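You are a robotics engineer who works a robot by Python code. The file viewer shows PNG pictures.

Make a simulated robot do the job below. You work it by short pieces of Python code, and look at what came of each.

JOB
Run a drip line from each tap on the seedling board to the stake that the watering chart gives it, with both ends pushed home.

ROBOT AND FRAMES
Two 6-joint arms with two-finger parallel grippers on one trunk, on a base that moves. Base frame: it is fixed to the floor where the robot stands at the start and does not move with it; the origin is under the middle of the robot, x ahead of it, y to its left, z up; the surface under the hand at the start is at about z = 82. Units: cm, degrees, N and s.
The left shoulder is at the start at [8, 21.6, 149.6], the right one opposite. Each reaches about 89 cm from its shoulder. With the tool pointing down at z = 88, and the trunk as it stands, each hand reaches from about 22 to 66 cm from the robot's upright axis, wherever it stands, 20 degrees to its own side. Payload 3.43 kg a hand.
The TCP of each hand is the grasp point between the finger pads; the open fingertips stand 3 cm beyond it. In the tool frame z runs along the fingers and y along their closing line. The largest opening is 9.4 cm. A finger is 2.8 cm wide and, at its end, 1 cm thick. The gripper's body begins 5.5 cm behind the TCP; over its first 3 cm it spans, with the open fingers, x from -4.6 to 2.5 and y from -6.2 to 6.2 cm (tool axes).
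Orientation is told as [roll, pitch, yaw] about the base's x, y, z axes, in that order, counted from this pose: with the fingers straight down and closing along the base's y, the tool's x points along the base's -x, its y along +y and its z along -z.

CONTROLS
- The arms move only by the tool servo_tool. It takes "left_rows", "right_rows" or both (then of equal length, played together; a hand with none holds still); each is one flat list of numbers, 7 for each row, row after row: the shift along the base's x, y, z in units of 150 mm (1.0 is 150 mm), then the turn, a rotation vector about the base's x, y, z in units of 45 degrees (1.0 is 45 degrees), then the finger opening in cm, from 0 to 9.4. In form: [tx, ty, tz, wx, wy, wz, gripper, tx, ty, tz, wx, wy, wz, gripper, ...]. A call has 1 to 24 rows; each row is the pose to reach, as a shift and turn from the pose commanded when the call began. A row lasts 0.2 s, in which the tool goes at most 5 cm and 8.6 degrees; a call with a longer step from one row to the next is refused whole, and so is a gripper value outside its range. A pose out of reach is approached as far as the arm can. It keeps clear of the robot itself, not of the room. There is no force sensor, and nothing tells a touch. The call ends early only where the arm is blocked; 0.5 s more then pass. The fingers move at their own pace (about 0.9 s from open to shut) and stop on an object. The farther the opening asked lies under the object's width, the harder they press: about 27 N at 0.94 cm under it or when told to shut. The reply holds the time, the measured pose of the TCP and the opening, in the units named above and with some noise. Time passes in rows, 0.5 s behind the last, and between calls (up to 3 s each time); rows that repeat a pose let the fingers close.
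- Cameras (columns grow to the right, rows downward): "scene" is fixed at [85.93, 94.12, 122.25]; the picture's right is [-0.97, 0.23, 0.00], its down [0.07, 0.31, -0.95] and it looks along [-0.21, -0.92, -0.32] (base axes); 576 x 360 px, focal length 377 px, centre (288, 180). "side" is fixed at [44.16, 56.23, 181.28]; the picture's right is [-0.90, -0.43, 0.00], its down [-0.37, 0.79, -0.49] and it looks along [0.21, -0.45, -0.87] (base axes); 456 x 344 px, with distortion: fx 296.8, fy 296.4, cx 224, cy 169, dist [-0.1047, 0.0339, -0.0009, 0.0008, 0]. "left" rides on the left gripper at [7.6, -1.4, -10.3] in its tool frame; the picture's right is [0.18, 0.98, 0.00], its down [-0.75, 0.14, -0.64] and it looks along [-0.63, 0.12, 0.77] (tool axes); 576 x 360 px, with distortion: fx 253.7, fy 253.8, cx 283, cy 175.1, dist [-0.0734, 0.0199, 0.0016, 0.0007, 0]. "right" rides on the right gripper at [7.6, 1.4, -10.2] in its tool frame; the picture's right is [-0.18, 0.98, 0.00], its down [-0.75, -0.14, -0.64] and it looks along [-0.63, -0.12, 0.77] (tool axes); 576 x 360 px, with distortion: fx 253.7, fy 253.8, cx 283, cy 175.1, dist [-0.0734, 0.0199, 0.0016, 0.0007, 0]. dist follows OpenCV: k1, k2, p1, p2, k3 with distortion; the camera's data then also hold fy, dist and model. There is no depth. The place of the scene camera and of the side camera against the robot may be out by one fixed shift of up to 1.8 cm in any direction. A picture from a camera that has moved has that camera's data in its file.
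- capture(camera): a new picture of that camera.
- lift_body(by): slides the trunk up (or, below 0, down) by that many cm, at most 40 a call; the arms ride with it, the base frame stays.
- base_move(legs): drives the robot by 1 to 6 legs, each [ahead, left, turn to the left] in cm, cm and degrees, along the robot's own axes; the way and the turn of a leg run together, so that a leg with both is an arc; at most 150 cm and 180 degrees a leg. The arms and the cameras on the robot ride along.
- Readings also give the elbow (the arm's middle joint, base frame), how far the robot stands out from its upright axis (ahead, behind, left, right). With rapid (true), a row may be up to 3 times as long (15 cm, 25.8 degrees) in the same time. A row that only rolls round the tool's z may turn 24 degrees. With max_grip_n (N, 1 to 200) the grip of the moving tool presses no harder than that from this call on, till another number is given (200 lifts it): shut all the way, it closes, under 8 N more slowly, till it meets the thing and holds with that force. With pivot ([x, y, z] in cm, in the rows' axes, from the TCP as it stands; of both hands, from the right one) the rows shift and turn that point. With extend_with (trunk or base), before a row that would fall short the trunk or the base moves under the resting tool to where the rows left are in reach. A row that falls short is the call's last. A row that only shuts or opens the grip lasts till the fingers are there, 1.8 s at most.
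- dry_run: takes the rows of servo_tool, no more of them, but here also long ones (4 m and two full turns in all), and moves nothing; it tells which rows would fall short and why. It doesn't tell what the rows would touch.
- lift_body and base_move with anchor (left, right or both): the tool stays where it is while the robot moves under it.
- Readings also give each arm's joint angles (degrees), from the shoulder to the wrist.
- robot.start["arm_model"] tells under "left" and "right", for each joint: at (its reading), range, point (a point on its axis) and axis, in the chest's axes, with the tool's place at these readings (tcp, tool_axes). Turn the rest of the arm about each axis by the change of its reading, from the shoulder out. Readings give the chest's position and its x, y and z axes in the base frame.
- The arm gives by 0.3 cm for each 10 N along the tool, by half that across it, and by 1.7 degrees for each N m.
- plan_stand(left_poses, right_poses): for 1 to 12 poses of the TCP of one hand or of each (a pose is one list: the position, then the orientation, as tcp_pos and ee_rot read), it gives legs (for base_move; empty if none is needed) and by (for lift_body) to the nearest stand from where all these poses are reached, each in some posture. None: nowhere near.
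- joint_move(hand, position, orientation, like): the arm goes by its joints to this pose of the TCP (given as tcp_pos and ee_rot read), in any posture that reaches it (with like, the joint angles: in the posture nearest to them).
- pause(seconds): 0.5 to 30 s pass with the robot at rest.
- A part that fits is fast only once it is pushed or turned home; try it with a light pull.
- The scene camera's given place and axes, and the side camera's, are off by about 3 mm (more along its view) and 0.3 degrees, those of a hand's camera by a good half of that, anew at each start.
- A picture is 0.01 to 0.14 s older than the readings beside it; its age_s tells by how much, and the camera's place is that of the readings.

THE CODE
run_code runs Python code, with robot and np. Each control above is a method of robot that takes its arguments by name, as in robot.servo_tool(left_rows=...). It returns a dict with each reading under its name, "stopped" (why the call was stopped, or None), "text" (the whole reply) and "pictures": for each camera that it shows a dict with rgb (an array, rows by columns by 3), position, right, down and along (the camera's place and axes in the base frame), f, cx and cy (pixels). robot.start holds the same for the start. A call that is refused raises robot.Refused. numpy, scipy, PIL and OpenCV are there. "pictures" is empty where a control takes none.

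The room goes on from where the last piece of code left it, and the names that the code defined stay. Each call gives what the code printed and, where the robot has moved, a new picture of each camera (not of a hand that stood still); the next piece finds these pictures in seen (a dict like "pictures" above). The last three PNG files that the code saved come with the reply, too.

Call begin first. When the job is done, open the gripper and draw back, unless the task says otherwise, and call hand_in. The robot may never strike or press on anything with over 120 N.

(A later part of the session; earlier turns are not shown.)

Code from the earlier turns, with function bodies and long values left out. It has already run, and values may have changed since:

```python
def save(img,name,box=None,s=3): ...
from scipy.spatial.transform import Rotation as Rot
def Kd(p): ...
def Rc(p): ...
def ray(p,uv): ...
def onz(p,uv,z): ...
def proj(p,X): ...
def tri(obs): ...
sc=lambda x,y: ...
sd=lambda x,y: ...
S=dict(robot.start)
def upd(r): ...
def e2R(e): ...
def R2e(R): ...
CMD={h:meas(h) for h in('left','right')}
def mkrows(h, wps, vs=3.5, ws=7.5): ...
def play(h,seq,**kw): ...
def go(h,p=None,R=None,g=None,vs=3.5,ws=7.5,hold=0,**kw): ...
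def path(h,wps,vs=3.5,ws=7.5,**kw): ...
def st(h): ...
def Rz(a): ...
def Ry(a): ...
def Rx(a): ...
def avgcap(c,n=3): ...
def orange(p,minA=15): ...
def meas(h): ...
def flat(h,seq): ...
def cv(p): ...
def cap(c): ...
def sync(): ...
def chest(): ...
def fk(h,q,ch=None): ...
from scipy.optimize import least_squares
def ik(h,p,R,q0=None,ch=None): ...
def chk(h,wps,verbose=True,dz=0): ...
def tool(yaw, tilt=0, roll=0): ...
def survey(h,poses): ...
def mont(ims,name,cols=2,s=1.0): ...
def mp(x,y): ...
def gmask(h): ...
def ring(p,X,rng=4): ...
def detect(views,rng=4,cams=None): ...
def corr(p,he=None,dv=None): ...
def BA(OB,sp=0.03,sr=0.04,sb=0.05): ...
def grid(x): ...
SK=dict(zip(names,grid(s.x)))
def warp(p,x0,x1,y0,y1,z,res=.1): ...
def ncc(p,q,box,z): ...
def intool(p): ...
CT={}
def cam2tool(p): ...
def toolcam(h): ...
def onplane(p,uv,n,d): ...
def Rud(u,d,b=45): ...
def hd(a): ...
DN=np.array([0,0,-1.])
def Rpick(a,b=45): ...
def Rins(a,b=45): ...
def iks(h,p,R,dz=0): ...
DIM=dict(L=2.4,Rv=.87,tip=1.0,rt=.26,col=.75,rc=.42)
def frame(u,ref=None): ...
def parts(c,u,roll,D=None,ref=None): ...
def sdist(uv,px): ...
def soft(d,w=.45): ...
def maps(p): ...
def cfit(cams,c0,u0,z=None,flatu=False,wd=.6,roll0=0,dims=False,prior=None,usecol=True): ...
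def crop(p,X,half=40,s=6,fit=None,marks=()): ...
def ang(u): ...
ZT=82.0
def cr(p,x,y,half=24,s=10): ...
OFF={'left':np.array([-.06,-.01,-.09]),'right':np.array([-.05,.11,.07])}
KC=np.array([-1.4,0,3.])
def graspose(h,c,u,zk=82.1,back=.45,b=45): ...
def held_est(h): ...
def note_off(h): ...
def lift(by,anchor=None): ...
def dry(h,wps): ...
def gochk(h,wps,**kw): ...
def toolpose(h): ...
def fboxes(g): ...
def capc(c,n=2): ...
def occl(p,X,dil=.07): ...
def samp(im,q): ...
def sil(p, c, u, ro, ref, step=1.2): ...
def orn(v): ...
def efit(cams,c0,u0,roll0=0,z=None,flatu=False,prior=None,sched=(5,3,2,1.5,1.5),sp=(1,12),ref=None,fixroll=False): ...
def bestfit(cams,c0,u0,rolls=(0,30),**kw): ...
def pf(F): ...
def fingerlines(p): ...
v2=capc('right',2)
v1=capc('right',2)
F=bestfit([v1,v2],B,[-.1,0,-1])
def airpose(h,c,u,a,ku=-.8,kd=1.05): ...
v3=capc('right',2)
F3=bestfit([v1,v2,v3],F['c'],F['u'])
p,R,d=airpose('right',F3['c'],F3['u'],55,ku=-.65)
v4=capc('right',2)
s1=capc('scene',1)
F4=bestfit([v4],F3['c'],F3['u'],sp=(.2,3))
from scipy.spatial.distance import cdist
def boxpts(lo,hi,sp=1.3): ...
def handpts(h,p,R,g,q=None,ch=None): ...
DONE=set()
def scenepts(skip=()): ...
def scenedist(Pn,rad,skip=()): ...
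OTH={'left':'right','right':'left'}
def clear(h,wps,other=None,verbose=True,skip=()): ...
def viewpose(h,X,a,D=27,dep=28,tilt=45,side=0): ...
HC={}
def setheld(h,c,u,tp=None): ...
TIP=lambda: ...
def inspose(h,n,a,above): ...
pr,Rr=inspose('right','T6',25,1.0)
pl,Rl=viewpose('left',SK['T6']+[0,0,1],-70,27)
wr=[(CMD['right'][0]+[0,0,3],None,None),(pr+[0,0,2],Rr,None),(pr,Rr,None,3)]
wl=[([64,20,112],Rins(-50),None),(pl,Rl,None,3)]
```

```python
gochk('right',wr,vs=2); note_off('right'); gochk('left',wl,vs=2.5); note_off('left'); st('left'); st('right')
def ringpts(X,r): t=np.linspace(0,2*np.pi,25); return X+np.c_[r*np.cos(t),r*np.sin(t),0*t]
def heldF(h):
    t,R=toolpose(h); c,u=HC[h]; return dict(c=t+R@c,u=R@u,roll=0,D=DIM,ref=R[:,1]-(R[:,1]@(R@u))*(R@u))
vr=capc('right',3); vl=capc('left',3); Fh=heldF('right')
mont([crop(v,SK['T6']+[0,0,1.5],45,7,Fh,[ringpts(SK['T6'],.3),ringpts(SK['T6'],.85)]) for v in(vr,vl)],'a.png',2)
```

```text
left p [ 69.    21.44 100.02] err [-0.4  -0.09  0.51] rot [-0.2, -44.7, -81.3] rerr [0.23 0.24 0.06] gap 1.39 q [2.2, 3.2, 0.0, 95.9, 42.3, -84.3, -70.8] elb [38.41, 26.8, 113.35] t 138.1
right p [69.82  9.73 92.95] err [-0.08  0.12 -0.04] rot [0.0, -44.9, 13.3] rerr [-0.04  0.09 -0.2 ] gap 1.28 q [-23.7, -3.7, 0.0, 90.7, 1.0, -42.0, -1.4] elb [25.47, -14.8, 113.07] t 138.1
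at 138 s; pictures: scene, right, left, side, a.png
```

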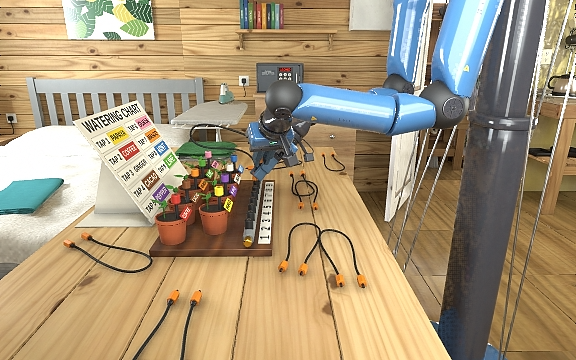

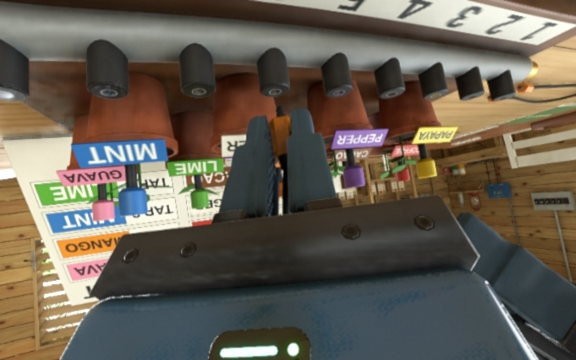

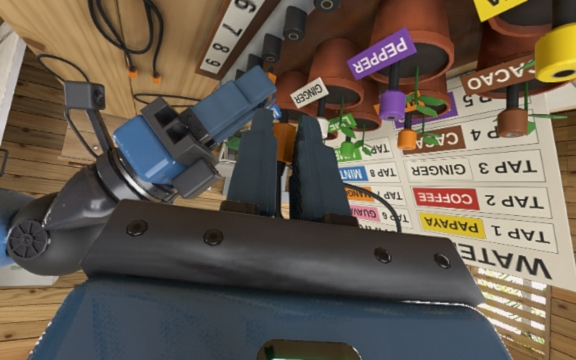

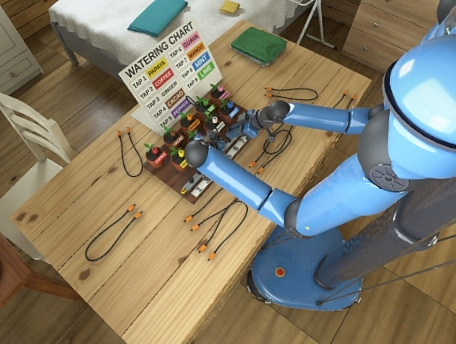

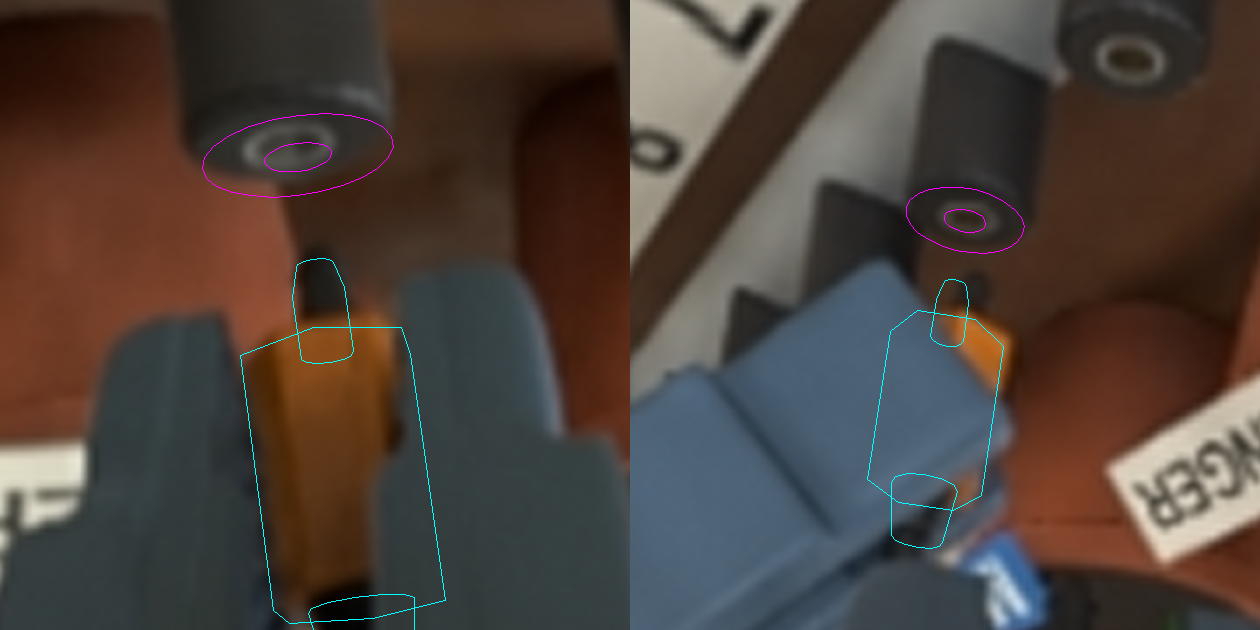

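```python
def anchor(p,n,verbose=True,R_=16):
    ob=[]
    for m,X in SK.items():
        if m in DONE or np.linalg.norm(X-SK[n])>R_: continue
        u=proj(p,X); v=X-p['position']; v/=np.linalg.norm(v)
        if not(8<u[0]<568 and 8<u[1]<352) or (X-p['position'])@p['along']<3 or -v[2]<.22 or occl(p,ringpts(X,.5)).any(): continue
        c,s=ring(p,X,3)
        if s>.7: ob.append((m,c,s,(2. if m==n else 1.)*s**2))
    def f(x):
        q=dict(p,position=p['position']+x)
        return np.concatenate([(proj(q,SK[m])-c)*w/.35 for m,c,s,w in ob]+[x/.07])
    s=least_squares(f,np.zeros(3),loss='cauchy',f_scale=2.5) if ob else None; x=s.x if ob else np.zeros(3)
    q=dict(p,position=p['position']+x); q['hands']=dict(p['hands']); h=p['cam']
    if h in CMD: t,R,g=q['hands'][h]; q['hands'][h]=(t+x,R,g)
    if verbose: print('anchor',h,x,[(m,round(s_,2),np.round(proj(q,SK[m])-c,1).tolist()) for m,c,s_,w in ob])
    q['nanch']=len(ob); return q
def toframe(p,t,R):
    q=dict(p); q['position']=R.T@(p['position']-t)
    for k in('right','down','along'): q[k]=R.T@p[k]
    q['hands']={h:(R.T@(a-t),R.T@b,g) for h,(a,b,g) in p['hands'].items()}; return q
HV={'left':[],'right':[]}; HF={}
def observe(h,n=None,verbose=True,navg=3):
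    o=OTH[h]; a=capc(h,navg); b=capc(o,navg)
    if n: a=anchor(a,n,verbose); b=anchor(b,n,verbose)
    t,R,g=a['hands'][h]
    if not n or not a['nanch']:
        t2=(t+2*toolpose(h)[0])/3; a['position']=a['position']+t2-t; t=t2; a['hands'][h]=(t,R,g)
    b['hands'][h]=(t,R,g)
    return a,b,(t,R)
def heldfit(h,views,sp=(.4,8)):
    c,u=HC[h]
    F=bestfit(views,c,u,rolls=(0,30),ref=np.array([0,1.,0]),sp=sp,prior=lambda c,u:np.array([c[1]/.05,u[1]/.015]))
    HC[h]=(F['c'],F['u']); HF[h]=F
    print('held',h,'c',F['c'],'beta',round(np.degrees(np.arctan2(F['u'][0],F['u'][2])),1),'uy',round(np.degrees(F['u'][1]),1),'tip',F['tip'],'roll',round(F['roll']),'rms',round(F['rms'],2),F['n'],F['sd'])
    return F
a,b,(t,R)=observe('right','T6'); HV['right']=[toframe(a,t,R),toframe(b,t,R)]
pr,Rr=inspose('right','T6',65,1.5); w=[(pr,Rr,None,3)]; clear('right',w); gochk('right',w,vs=2); note_off('right')
a,b,(t,R)=observe('right','T6'); HV['right']+=[toframe(a,t,R),toframe(b,t,R)]
F=heldfit('right',HV['right'])
mont([crop(v,F['c']+.5*F['u'],40,7,F) for v in HV['right']],'a.png',2)
```

```text
anchor right [0.02 0.01 0.07] [('T4', np.float64(0.77), [0.1, 0.3])]
anchor left [-0.02 -0.11 -0.  ] [('T5', np.float64(0.87), [-0.0, 0.1]), ('T6', np.float64(0.83), [0.1, 0.0]), ('purple', np.float64(0.91), [-0.3, -0.2])]
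clear right 9 {'sock': (1.5, 2), 'table': (8.0, 0), 'board': (6.2, 0), 'chart': (22.3, 1), 'hand': (4.6, 0)}
anchor right [0.04 0.03 0.03] [('T5', np.float64(0.79), [-0.3, -0.1]), ('T7', np.float64(0.85), [0.1, 0.1])]
anchor left [-0.   -0.11 -0.01] [('T5', np.float64(0.84), [-0.0, 0.1]), ('T6', np.float64(0.81), [0.1, 0.1]), ('purple', np.float64(0.9), [-0.4, -0.2])]
held right c [-0.2  -0.05  2.84] beta 39.5 uy -0.7 tip [ 1.02 -0.07  4.33] roll 29 rms 0.39 [42, 32, 35, 53] [0.01 0.01 0.01 0.27 0.56 1.95]
at 140 s; pictures: scene, right, side, a.png
```

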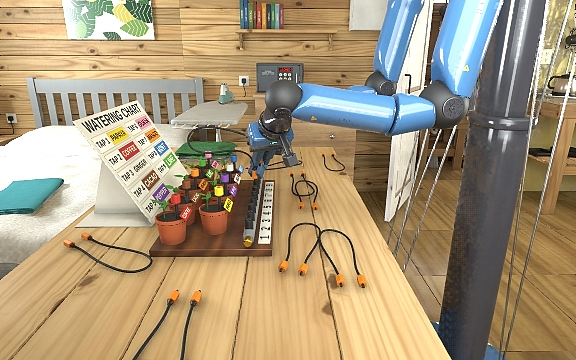

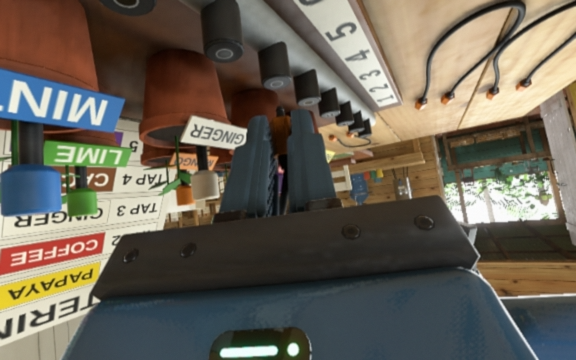

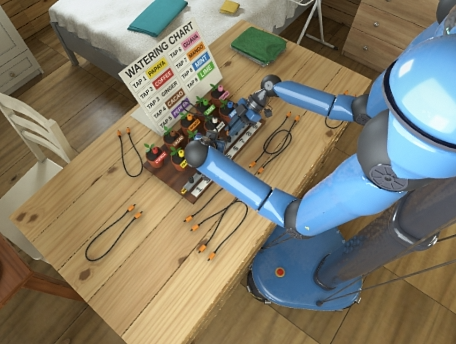

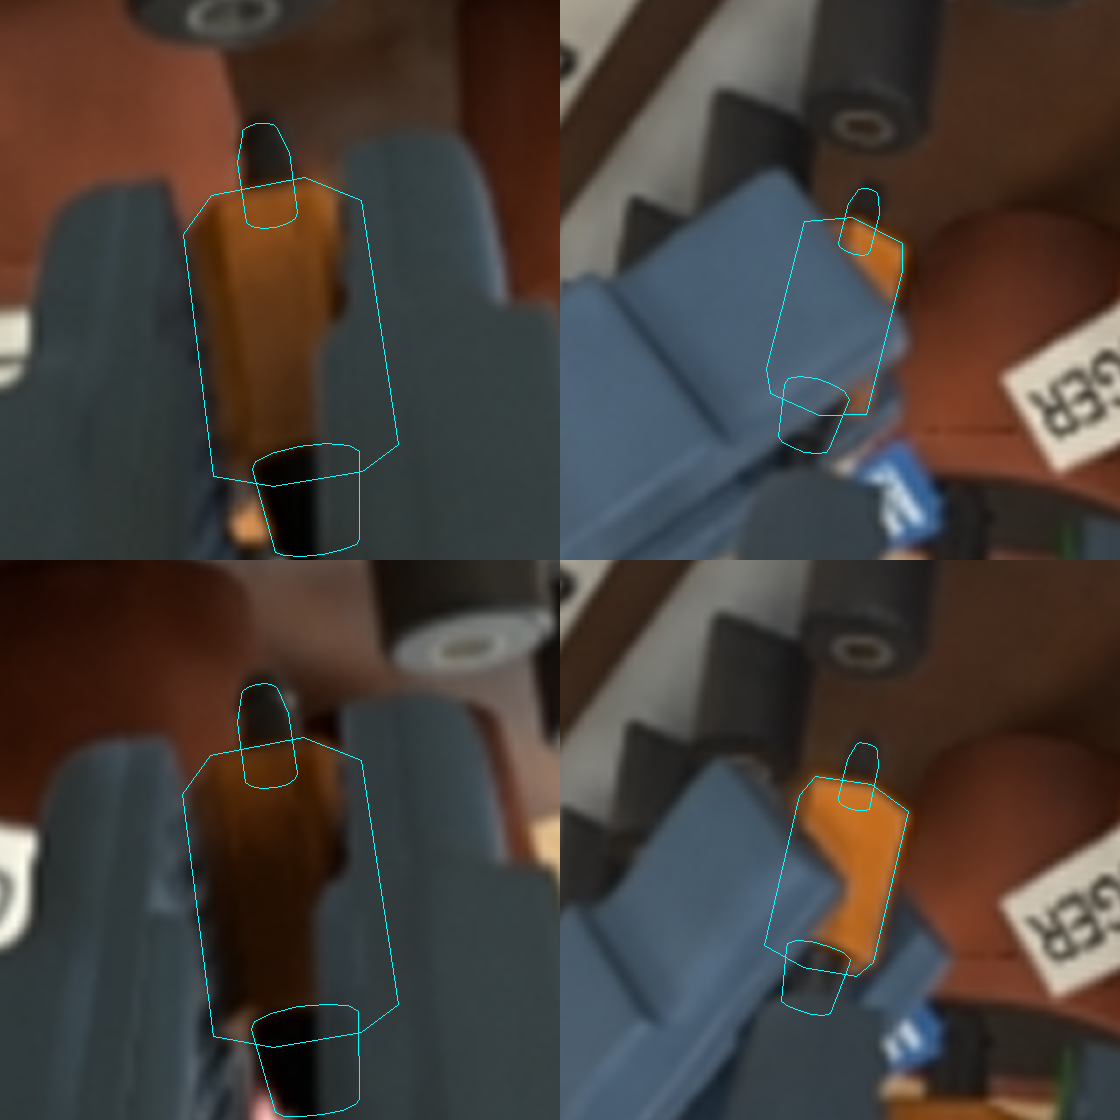

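```python
DIM.update(tip=.9); F=heldfit('right',HV['right'])
def worldF(h,t,R):
    F=HF[h]; return dict(c=t+R@F['c'],u=R@F['u'],roll=F['roll'],D=DIM,ref=R@F['ref'],tip=t+R@F['tip'])
def look(h,n,refit=True,name='a.png',half=30,s=10,keep=2):
    a,b,(t,R)=observe(h,n,False); V=[toframe(a,t,R),toframe(b,t,R)]
    if refit: heldfit(h,V+HV[h][1::2][-keep:],sp=(.2,3))
    W=worldF(h,t,R); e=W['tip']-SK[n]
    print('tip-socket',e,'axis',np.degrees(W['u'][:2]).round(1),'tool-cmd',t-CMD[h][0]-OFF[h],'anch',a['nanch'],b['nanch'])
    mk=[ringpts(SK[n],.3),np.array([SK[n],SK[n]+[0,0,max(e[2],0)+.01]])]
    ims=[crop(v,SK[n]+[0,0,.9],half,s,W,mk) for v in(a,b)]+[crop(v,SK[n]+[0,0,.9],half,s) for v in(a,b)]
    if name: mont([np.clip(255*(i/255.)**.7,0,255)[::-1,::-1] for i in ims],name,2)
    return e,W,(a,b)
pr,Rr=inspose('right','T6',25,.35); w=[(pr+[0,0,.6],Rr,None),(pr,Rr,None,3)]; clear('right',w); gochk('right',w,vs=2); note_off('right')
e,W,ab=look('right','T6')
```

```text
held right c [-0.2  -0.05  2.84] beta 39.0 uy -0.6 tip [ 1.06 -0.07  4.4 ] roll 29 rms 0.34 [44, 35, 38, 53] [0.01 0.01 0.01 0.26 0.47 1.89]
clear right 10 {'sock': (1.5, 1), 'table': (7.5, 6), 'board': (5.7, 6), 'chart': (22.3, 0), 'hand': (3.2, 6)}
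held right c [-0.18 -0.05  2.82] beta 39.1 uy -0.9 tip [ 1.08 -0.08  4.38] roll 31 rms 0.42 [40, 33, 34, 53] [0.01 0.01 0.01 0.4  0.51 2.02]
tip-socket [-0.    0.05  0.39] axis [ 0.  -0.5] tool-cmd [0.02 0.09 0.04] anch 5 3
at 142 s; pictures: scene, right, side, a.png
```

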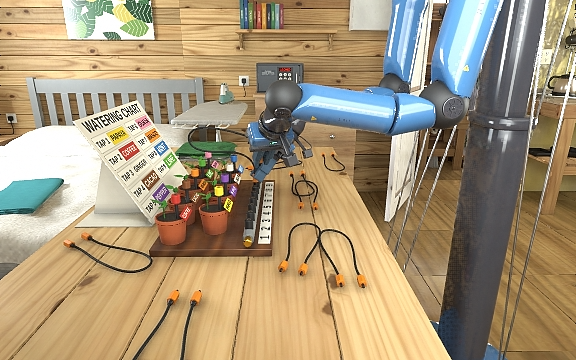

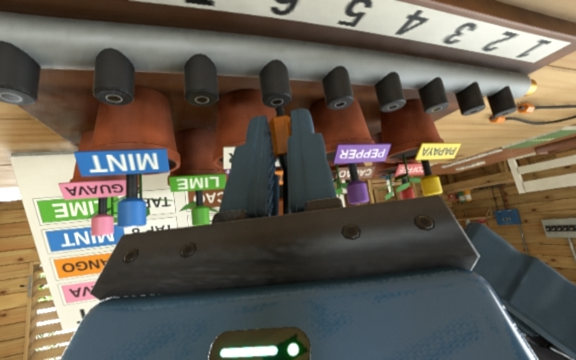

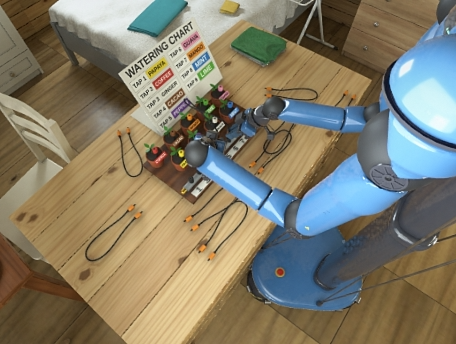

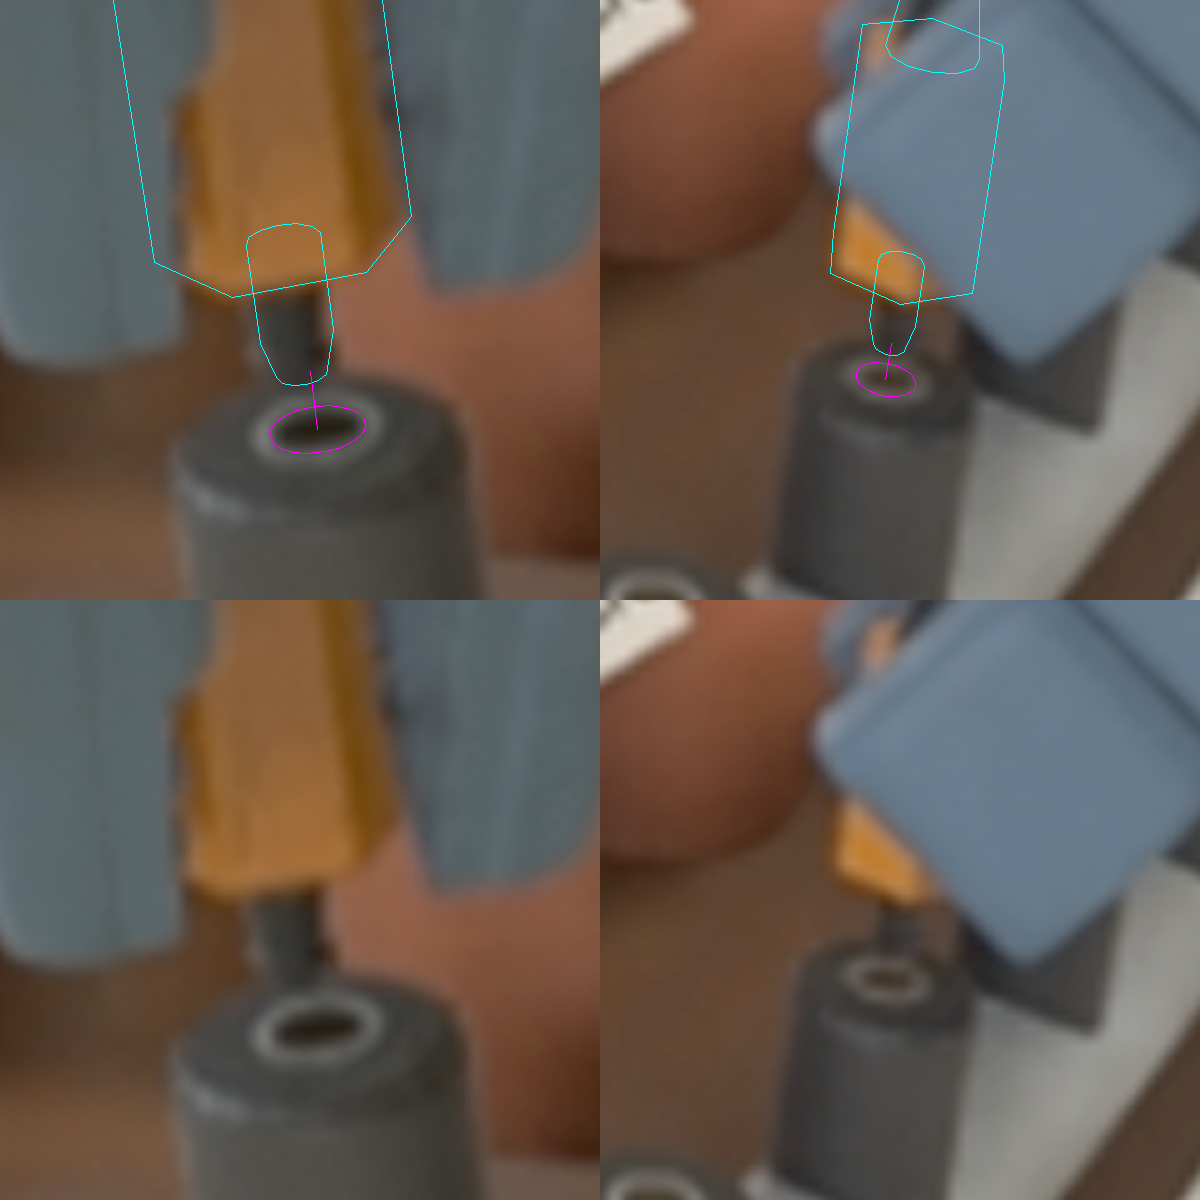

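```python
p=CMD['right'][0]+[.02,-.07,0]; go('right',p,hold=1)
go('right',p+[0,0,-.39-.5],vs=.25,hold=2); st('right')
e,W,ab=look('right','T6',refit=False)
```

```text
right p [70.05  9.71 91.94] err [0.03 0.12 0.12] rot [0.4, -39.3, 12.9] rerr [-0.2  -0.37 -0.32] gap 1.28 q [-23.5, -1.2, 0.0, 88.6, 1.3, -48.2, -1.5] elb [27.08, -14.3, 112.89] t 144.0
tip-socket [ 0.08 -0.01 -0.28] axis [ 0.5 -0.4] tool-cmd [0.05 0.09 0.25] anch 4 2
at 144 s; pictures: scene, right, side, a.png
```

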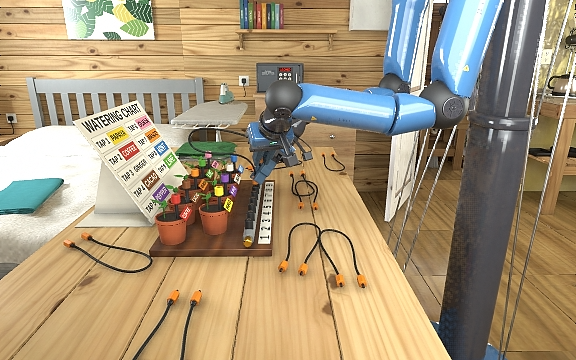

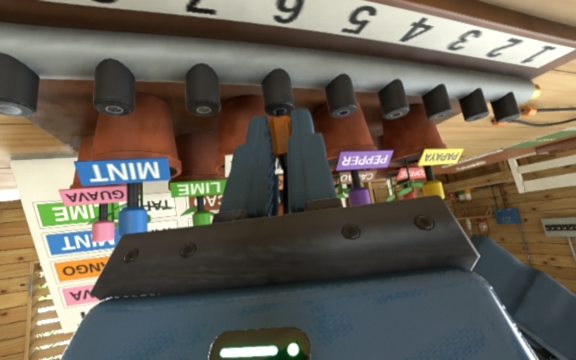

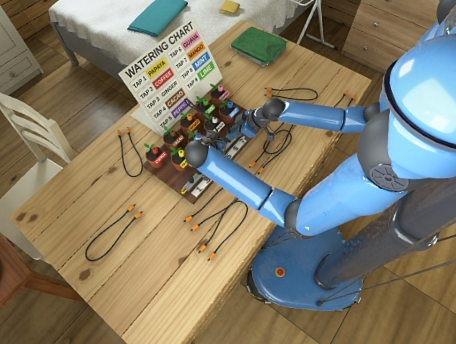

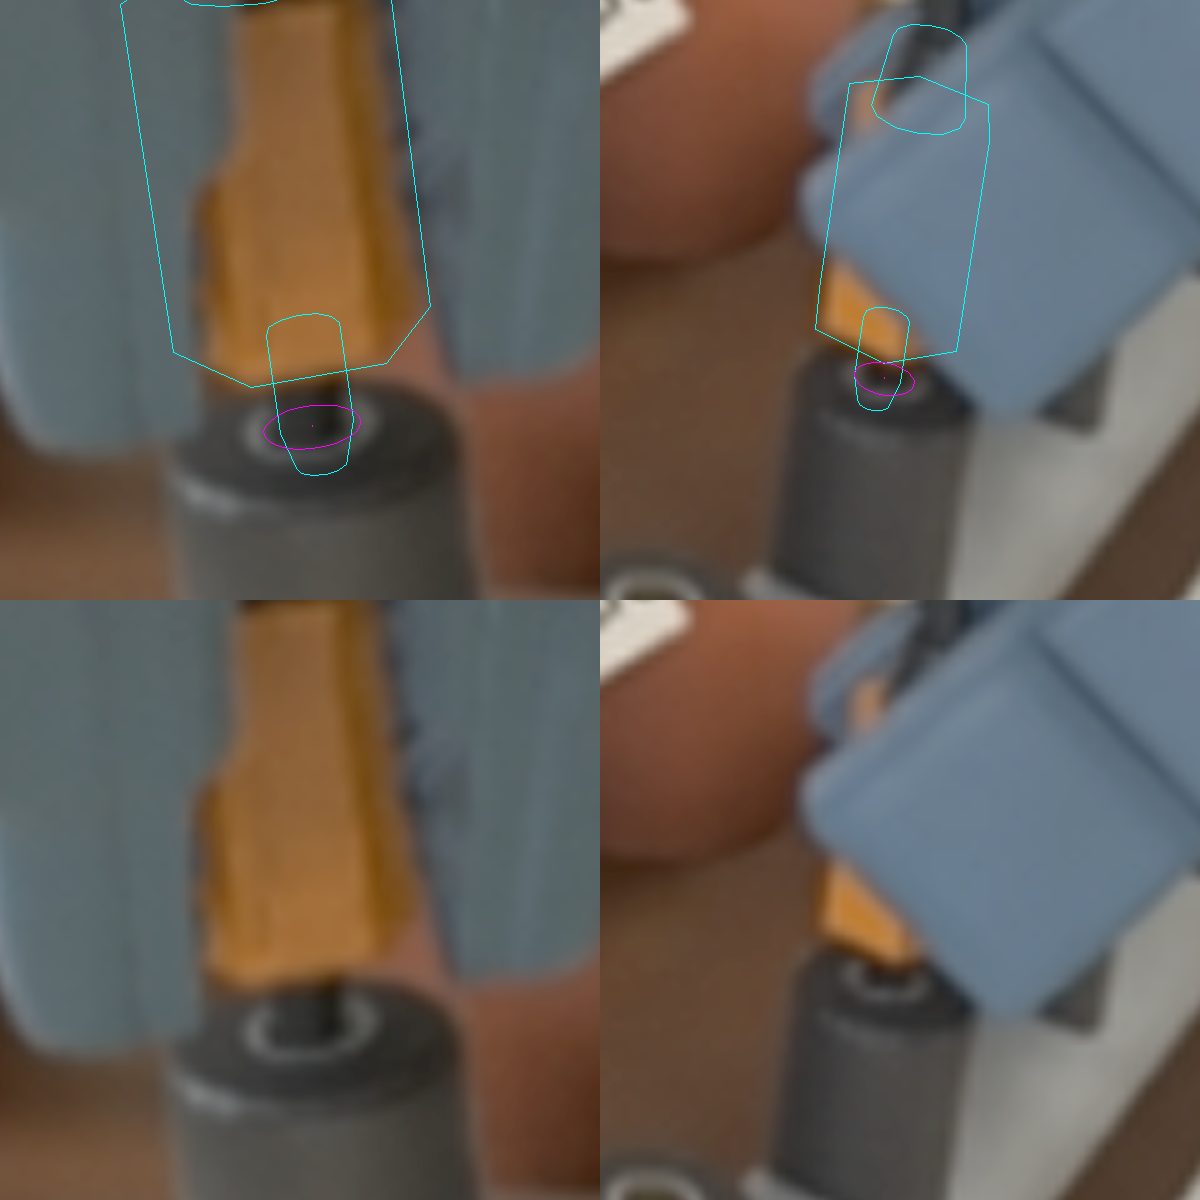

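```python
def depth(h,n):
    a=anchor(capc(h,2),n,False); t,R,g=a['hands'][h]; W=worldF(h,t,R); return W['tip']-SK[n],t-CMD[h][0]-OFF[h],a
ims=[]
for i in range(3):
    go('right',CMD['right'][0]+[0,0,-.3],hold=2); e,dv_,a=depth('right','T6'); print(e,dv_,a['nanch'],S['right_finger_gap'],meas('right')[0]-CMD['right'][0]-OFF['right'])
    ims.append(crop(a,SK['T6']+[0,0,.9],30,8)[::-1,::-1])
mont(ims,'b.png',3)
e,W,ab=look('right','T6',refit=False)
```

```text
[ 0.04 -0.03 -0.42] [0.   0.07 0.4 ] 3 1.28 [0.12 0.06 0.31]
[ 0.05 -0.01 -0.52] [0.01 0.07 0.6 ] 2 1.28 [-0.05  0.06  0.52]
[ 0.04 -0.01 -0.9 ] [-0.    0.09  0.53] 2 1.28 [0.12 0.09 0.59]
tip-socket [ 0.04 -0.01 -0.9 ] axis [ 0.6 -0.4] tool-cmd [0.   0.09 0.53] anch 2 2
at 146 s; pictures: scene, right, side, b.png, a.png
```

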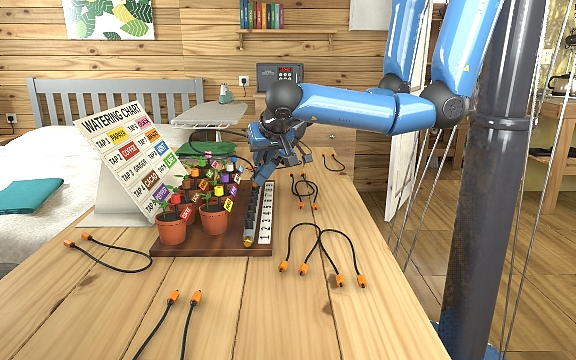

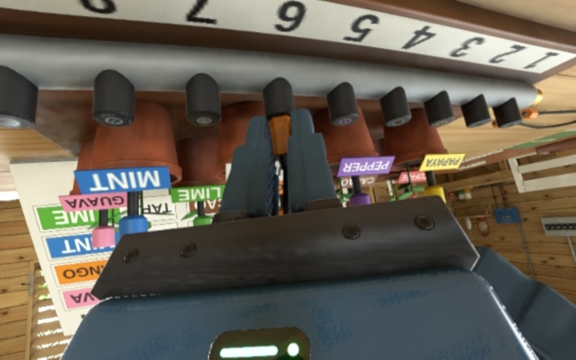

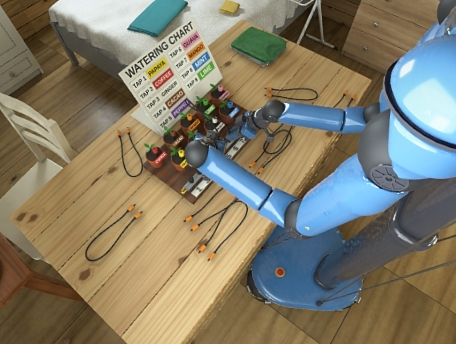

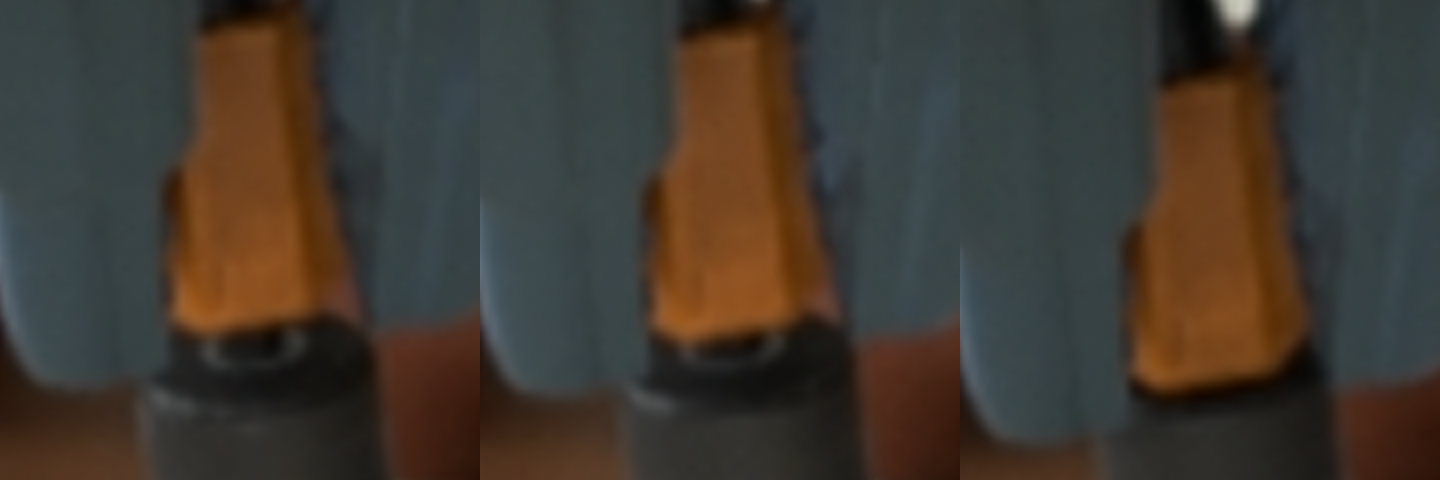

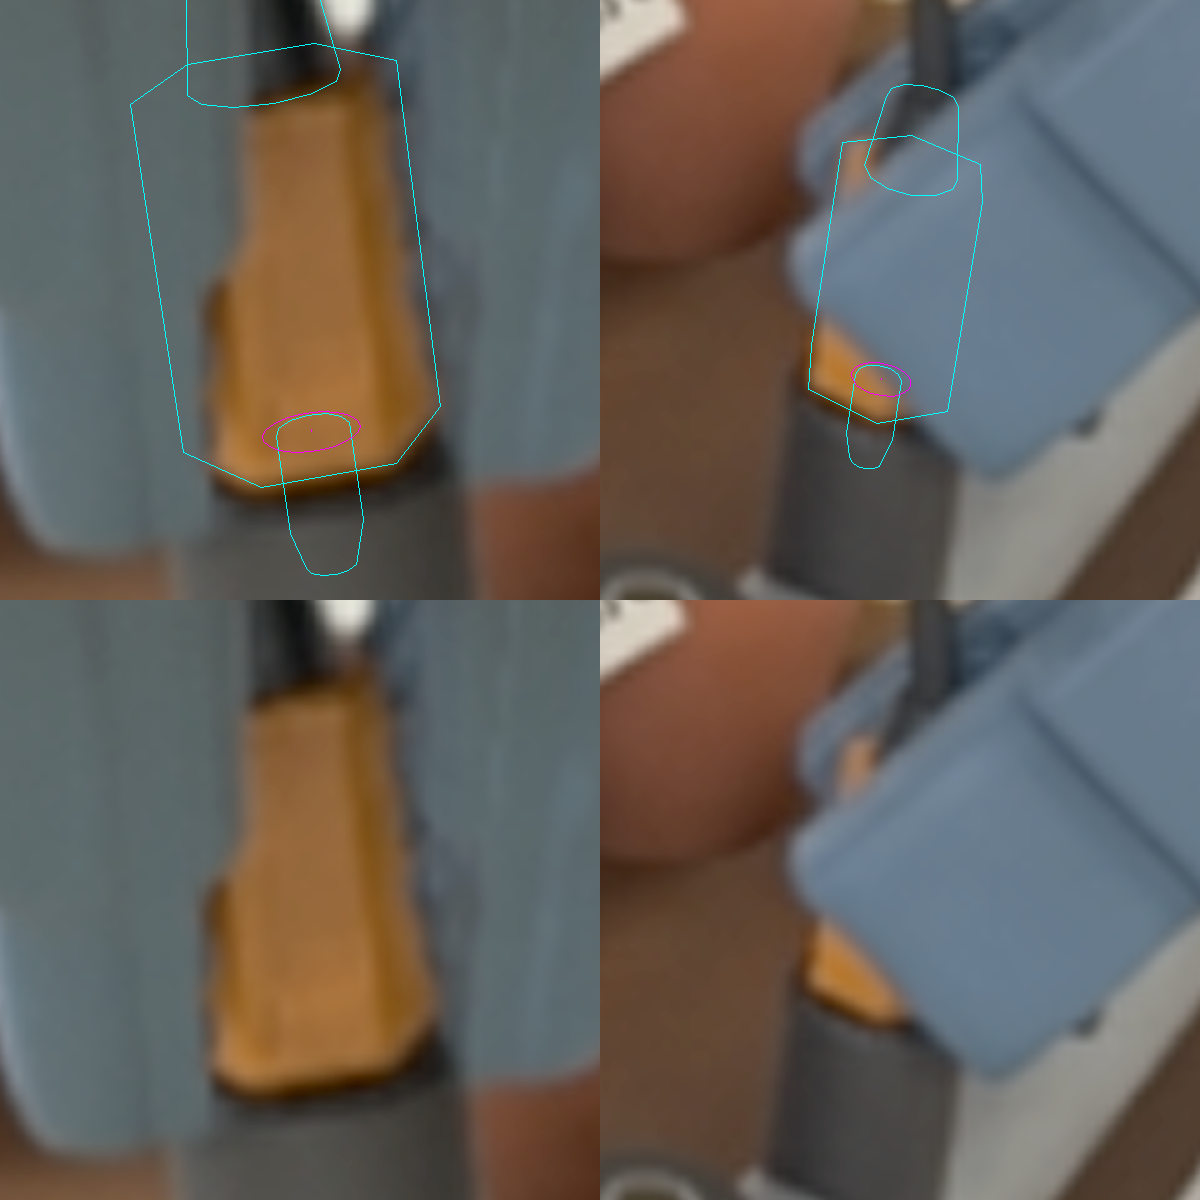

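```python
ims=[]
for dz in(-.2,.68,.25,-.25):
    go('right',CMD['right'][0]+[0,0,dz],vs=.4,hold=2); e,dv_,a=depth('right','T6'); print(dz,e,dv_,a['nanch'],S['right_finger_gap'],meas('right')[0]-CMD['right'][0]-OFF['right'])
    ims.append(crop(a,SK['T6']+[0,0,.9],30,6)[::-1,::-1])
mont(ims,'b.png',4)
```

```text
-0.2 [ 0.04 -0.01 -0.96] [-0.    0.08  0.67] 2 1.28 [-0.03  0.17  0.67]
0.68 [ 0.08  0.   -0.96] [ 0.07  0.1  -0.  ] 3 1.28 [0.01 0.18 0.01]
0.25 [ 0.05 -0.   -0.97] [ 0.07  0.11 -0.25] 3 1.28 [ 0.04  0.09 -0.18]
-0.25 [ 0.06 -0.01 -0.97] [ 0.07  0.1  -0.  ] 3 1.28 [0.03 0.09 0.07]
at 149 s; pictures: scene, side, b.png
```

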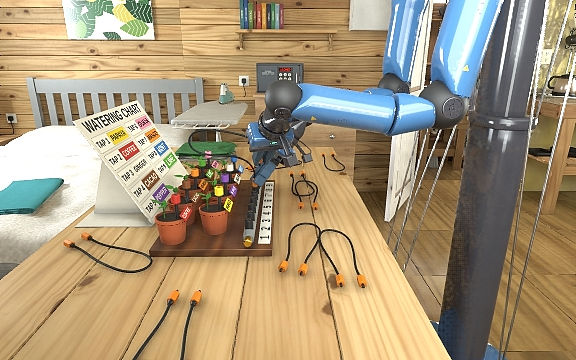

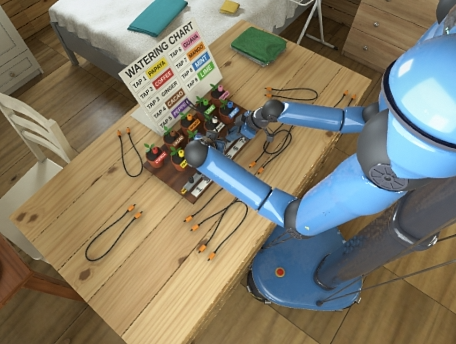

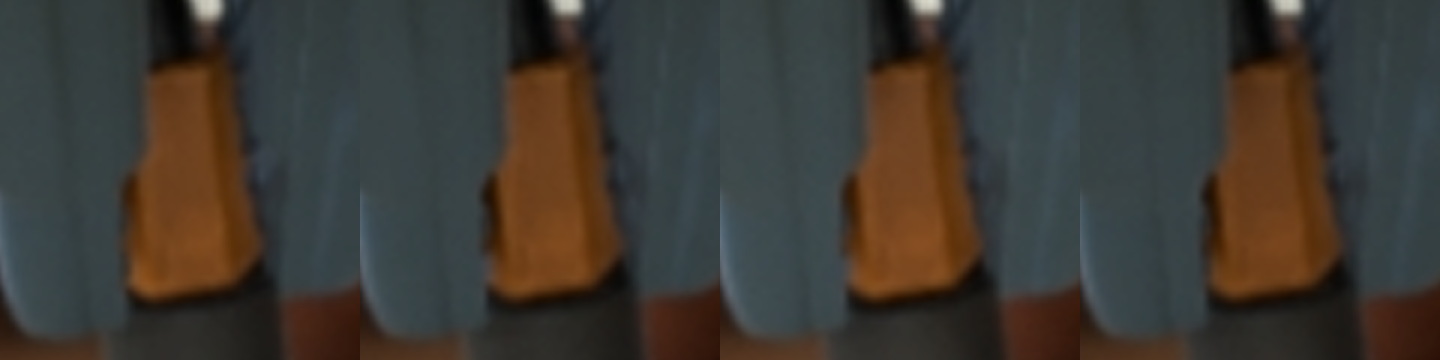

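```python
def release(h,n,back=5,up=1.5,g=2.8):
    go(h,g=g,hold=1); p,R=CMD[h]; d=R[:,2].copy(); d[2]=0; d/=np.linalg.norm(d)
    go(h,p-back*d+[0,0,up],vs=2,hold=1); DONE.add(n); HV[h]=[]
release('right','T6',4)
a=capc('right',2); save(crop(a,SK['T6']+[0,0,1],50,6)[::-1,::-1],'a.png',None,1)
lift(-12,'both'); st('left'); st('right')
pv,Rv=viewpose('right',SK['pink']+[0,0,1],55,27,24)
pl,Rl=inspose('left','pink',-70,1.5)
wr=[([64,-6,99],Rins(35),None),([70,-14,103],Rins(50),None),(pv,Rv,None,2)]
wl=[([73,18,104],None,None),(pl+[0,0,4],Rl,None),(pl,Rl,None,3)]
print(pv,pl); clear('right',wr); chk('right',wr); clear('left',wl,(pv,Rv)); chk('left',wl)
```

```text
chest z 137.21 {'left': array([-0.12, -0.23,  0.51]), 'right': array([ 0.04, -0.03, -0.11])}
left p [69.32 21.29 99.99] err [-0.08 -0.24  0.48] rot [-0.1, -44.7, -81.3] rerr [0.26 0.17 0.13] gap 1.39 q [2.2, 7.5, 0.0, 112.8, 42.9, -99.9, -56.5] elb [41.02, 26.23, 101.76] t 154.3
right p [66.46  7.82 92.77] err [ 0.04 -0.03 -0.13] rot [1.2, -39.1, 12.5] rerr [ 0.29  0.06 -0.21] gap 2.79 q [-22.8, -6.5, 0.0, 117.4, 1.9, -71.9, -1.5] elb [23.75, -14.88, 100.68] t 154.3
[ 81.12 -14.95 104.84] [86.27 -1.77 99.09]
clear right 19 {'sock': (3.9, 0), 'table': (8.5, 0), 'board': (6.7, 0), 'chart': (19.6, 16), 'hand': (8.7, 0)}
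chk right n 12 worst margin 10.1 (6, array([  24.,    9.,    0.,  116.,   45., -105.,  -54.])) end q [  20.   27.    0.   93.   44. -101.  -59.] elbow z 100.8 jump 10
clear left 18 {'sock': (2.4, 14), 'table': (14.2, 0), 'board': (12.8, 14), 'chart': (13.0, 14), 'hand': (7.6, 12)}
chk left n 11 worst margin 14.5 (1, array([  -3.,   16.,    0.,  109.,   42., -101.,  -50.])) end q [-22.  42.   0.  57.  35. -69. -53.] elbow z 102.5 jump 13
at 154 s; pictures: scene, right, side, a.png
```

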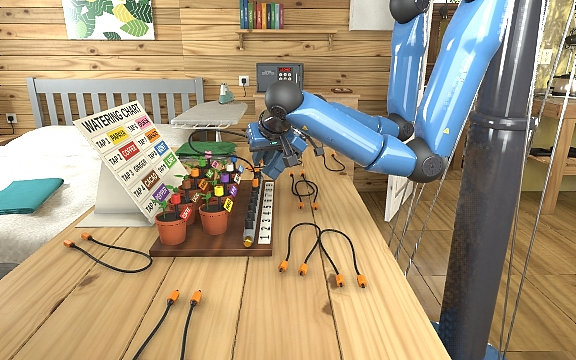

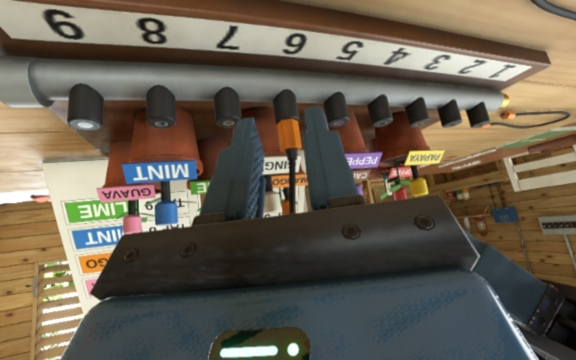

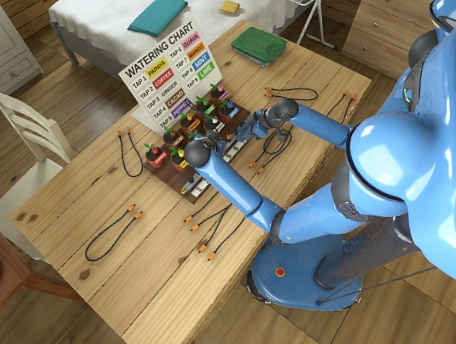

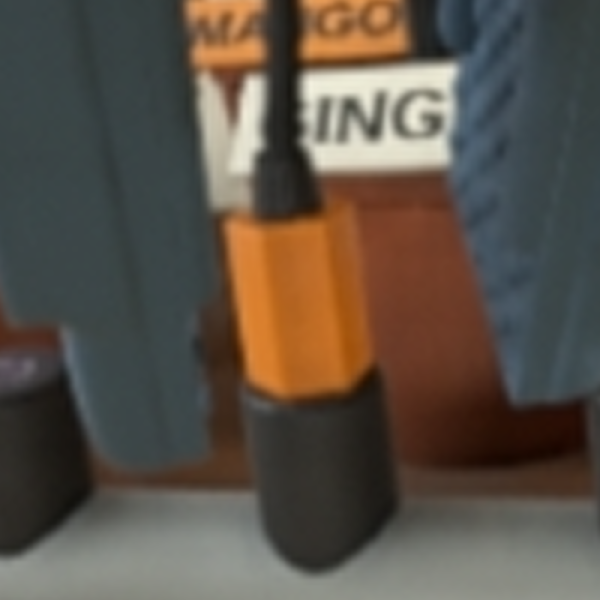

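```python
wr[-1]=(pv,Rv,6,2)
gochk('right',wr,vs=2.5); note_off('right'); gochk('left',wl,vs=2); note_off('left')
a,b,(t,R)=observe('left','pink'); HV['left']=[toframe(a,t,R),toframe(b,t,R)]
F=heldfit('left',HV['left'])
mont([crop(v,F['c']+.5*F['u'],40,7,F)[::-1,::-1] for v in HV['left']],'a.png',2)
```

```text
anchor left [0.06 0.02 0.  ] [('pink', np.float64(0.97), [0.0, 0.0])]
anchor right [0.   0.18 0.07] [('blue', np.float64(0.91), [-0.4, 0.3]), ('pink', np.float64(0.96), [0.1, -0.0])]
held left c [-0.69  0.04  2.9 ] beta 51.3 uy -0.6 tip [0.88 0.02 4.15] roll -3 rms 0.56 [60, 65] [0.01 0.01 0.02 0.3  0.65 2.37]
at 164 s; pictures: scene, right, left, side, a.png
```

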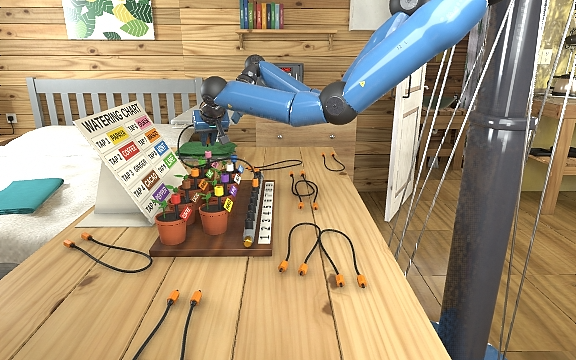

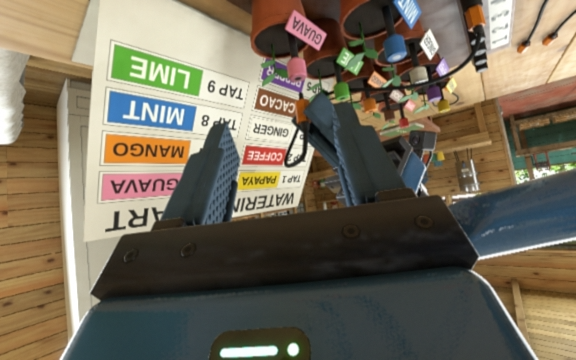

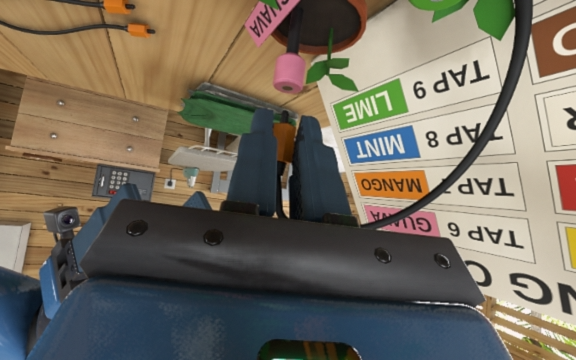

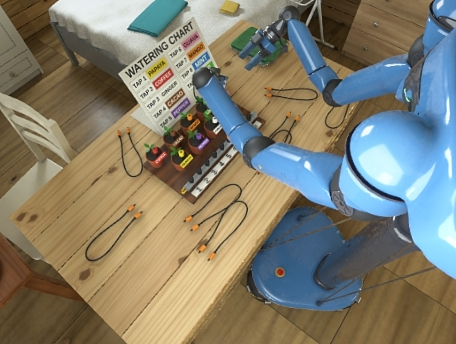

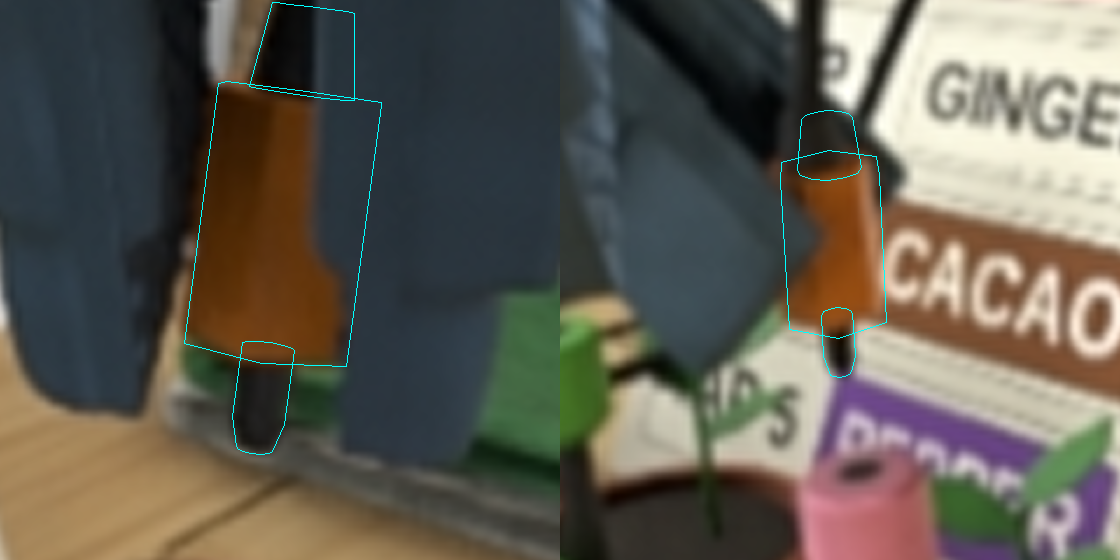

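```python
pl,Rl=inspose('left','pink',-70,.45); w=[(pl+[0,0,.6],Rl,None),(pl,Rl,None,3)]; clear('left',w); gochk('left',w,vs=2); note_off('left')
e,W,ab=look('left','pink')
```

```text
clear left 5 {'sock': (1.3, 1), 'table': (13.3, 1), 'board': (11.5, 1), 'chart': (12.3, 1), 'hand': (7.9, 1)}
held left c [-0.7   0.04  2.87] beta 50.4 uy -0.6 tip [0.85 0.02 4.15] roll 56 rms 0.57 [60, 66, 65] [0.01 0.01 0.01 0.28 0.52 1.81]
tip-socket [ 0.03 -0.01  0.44] axis [ 0.4 -1. ] tool-cmd [-0.   -0.   -0.06] anch 2 1
at 167 s; pictures: scene, left, side, a.png
```

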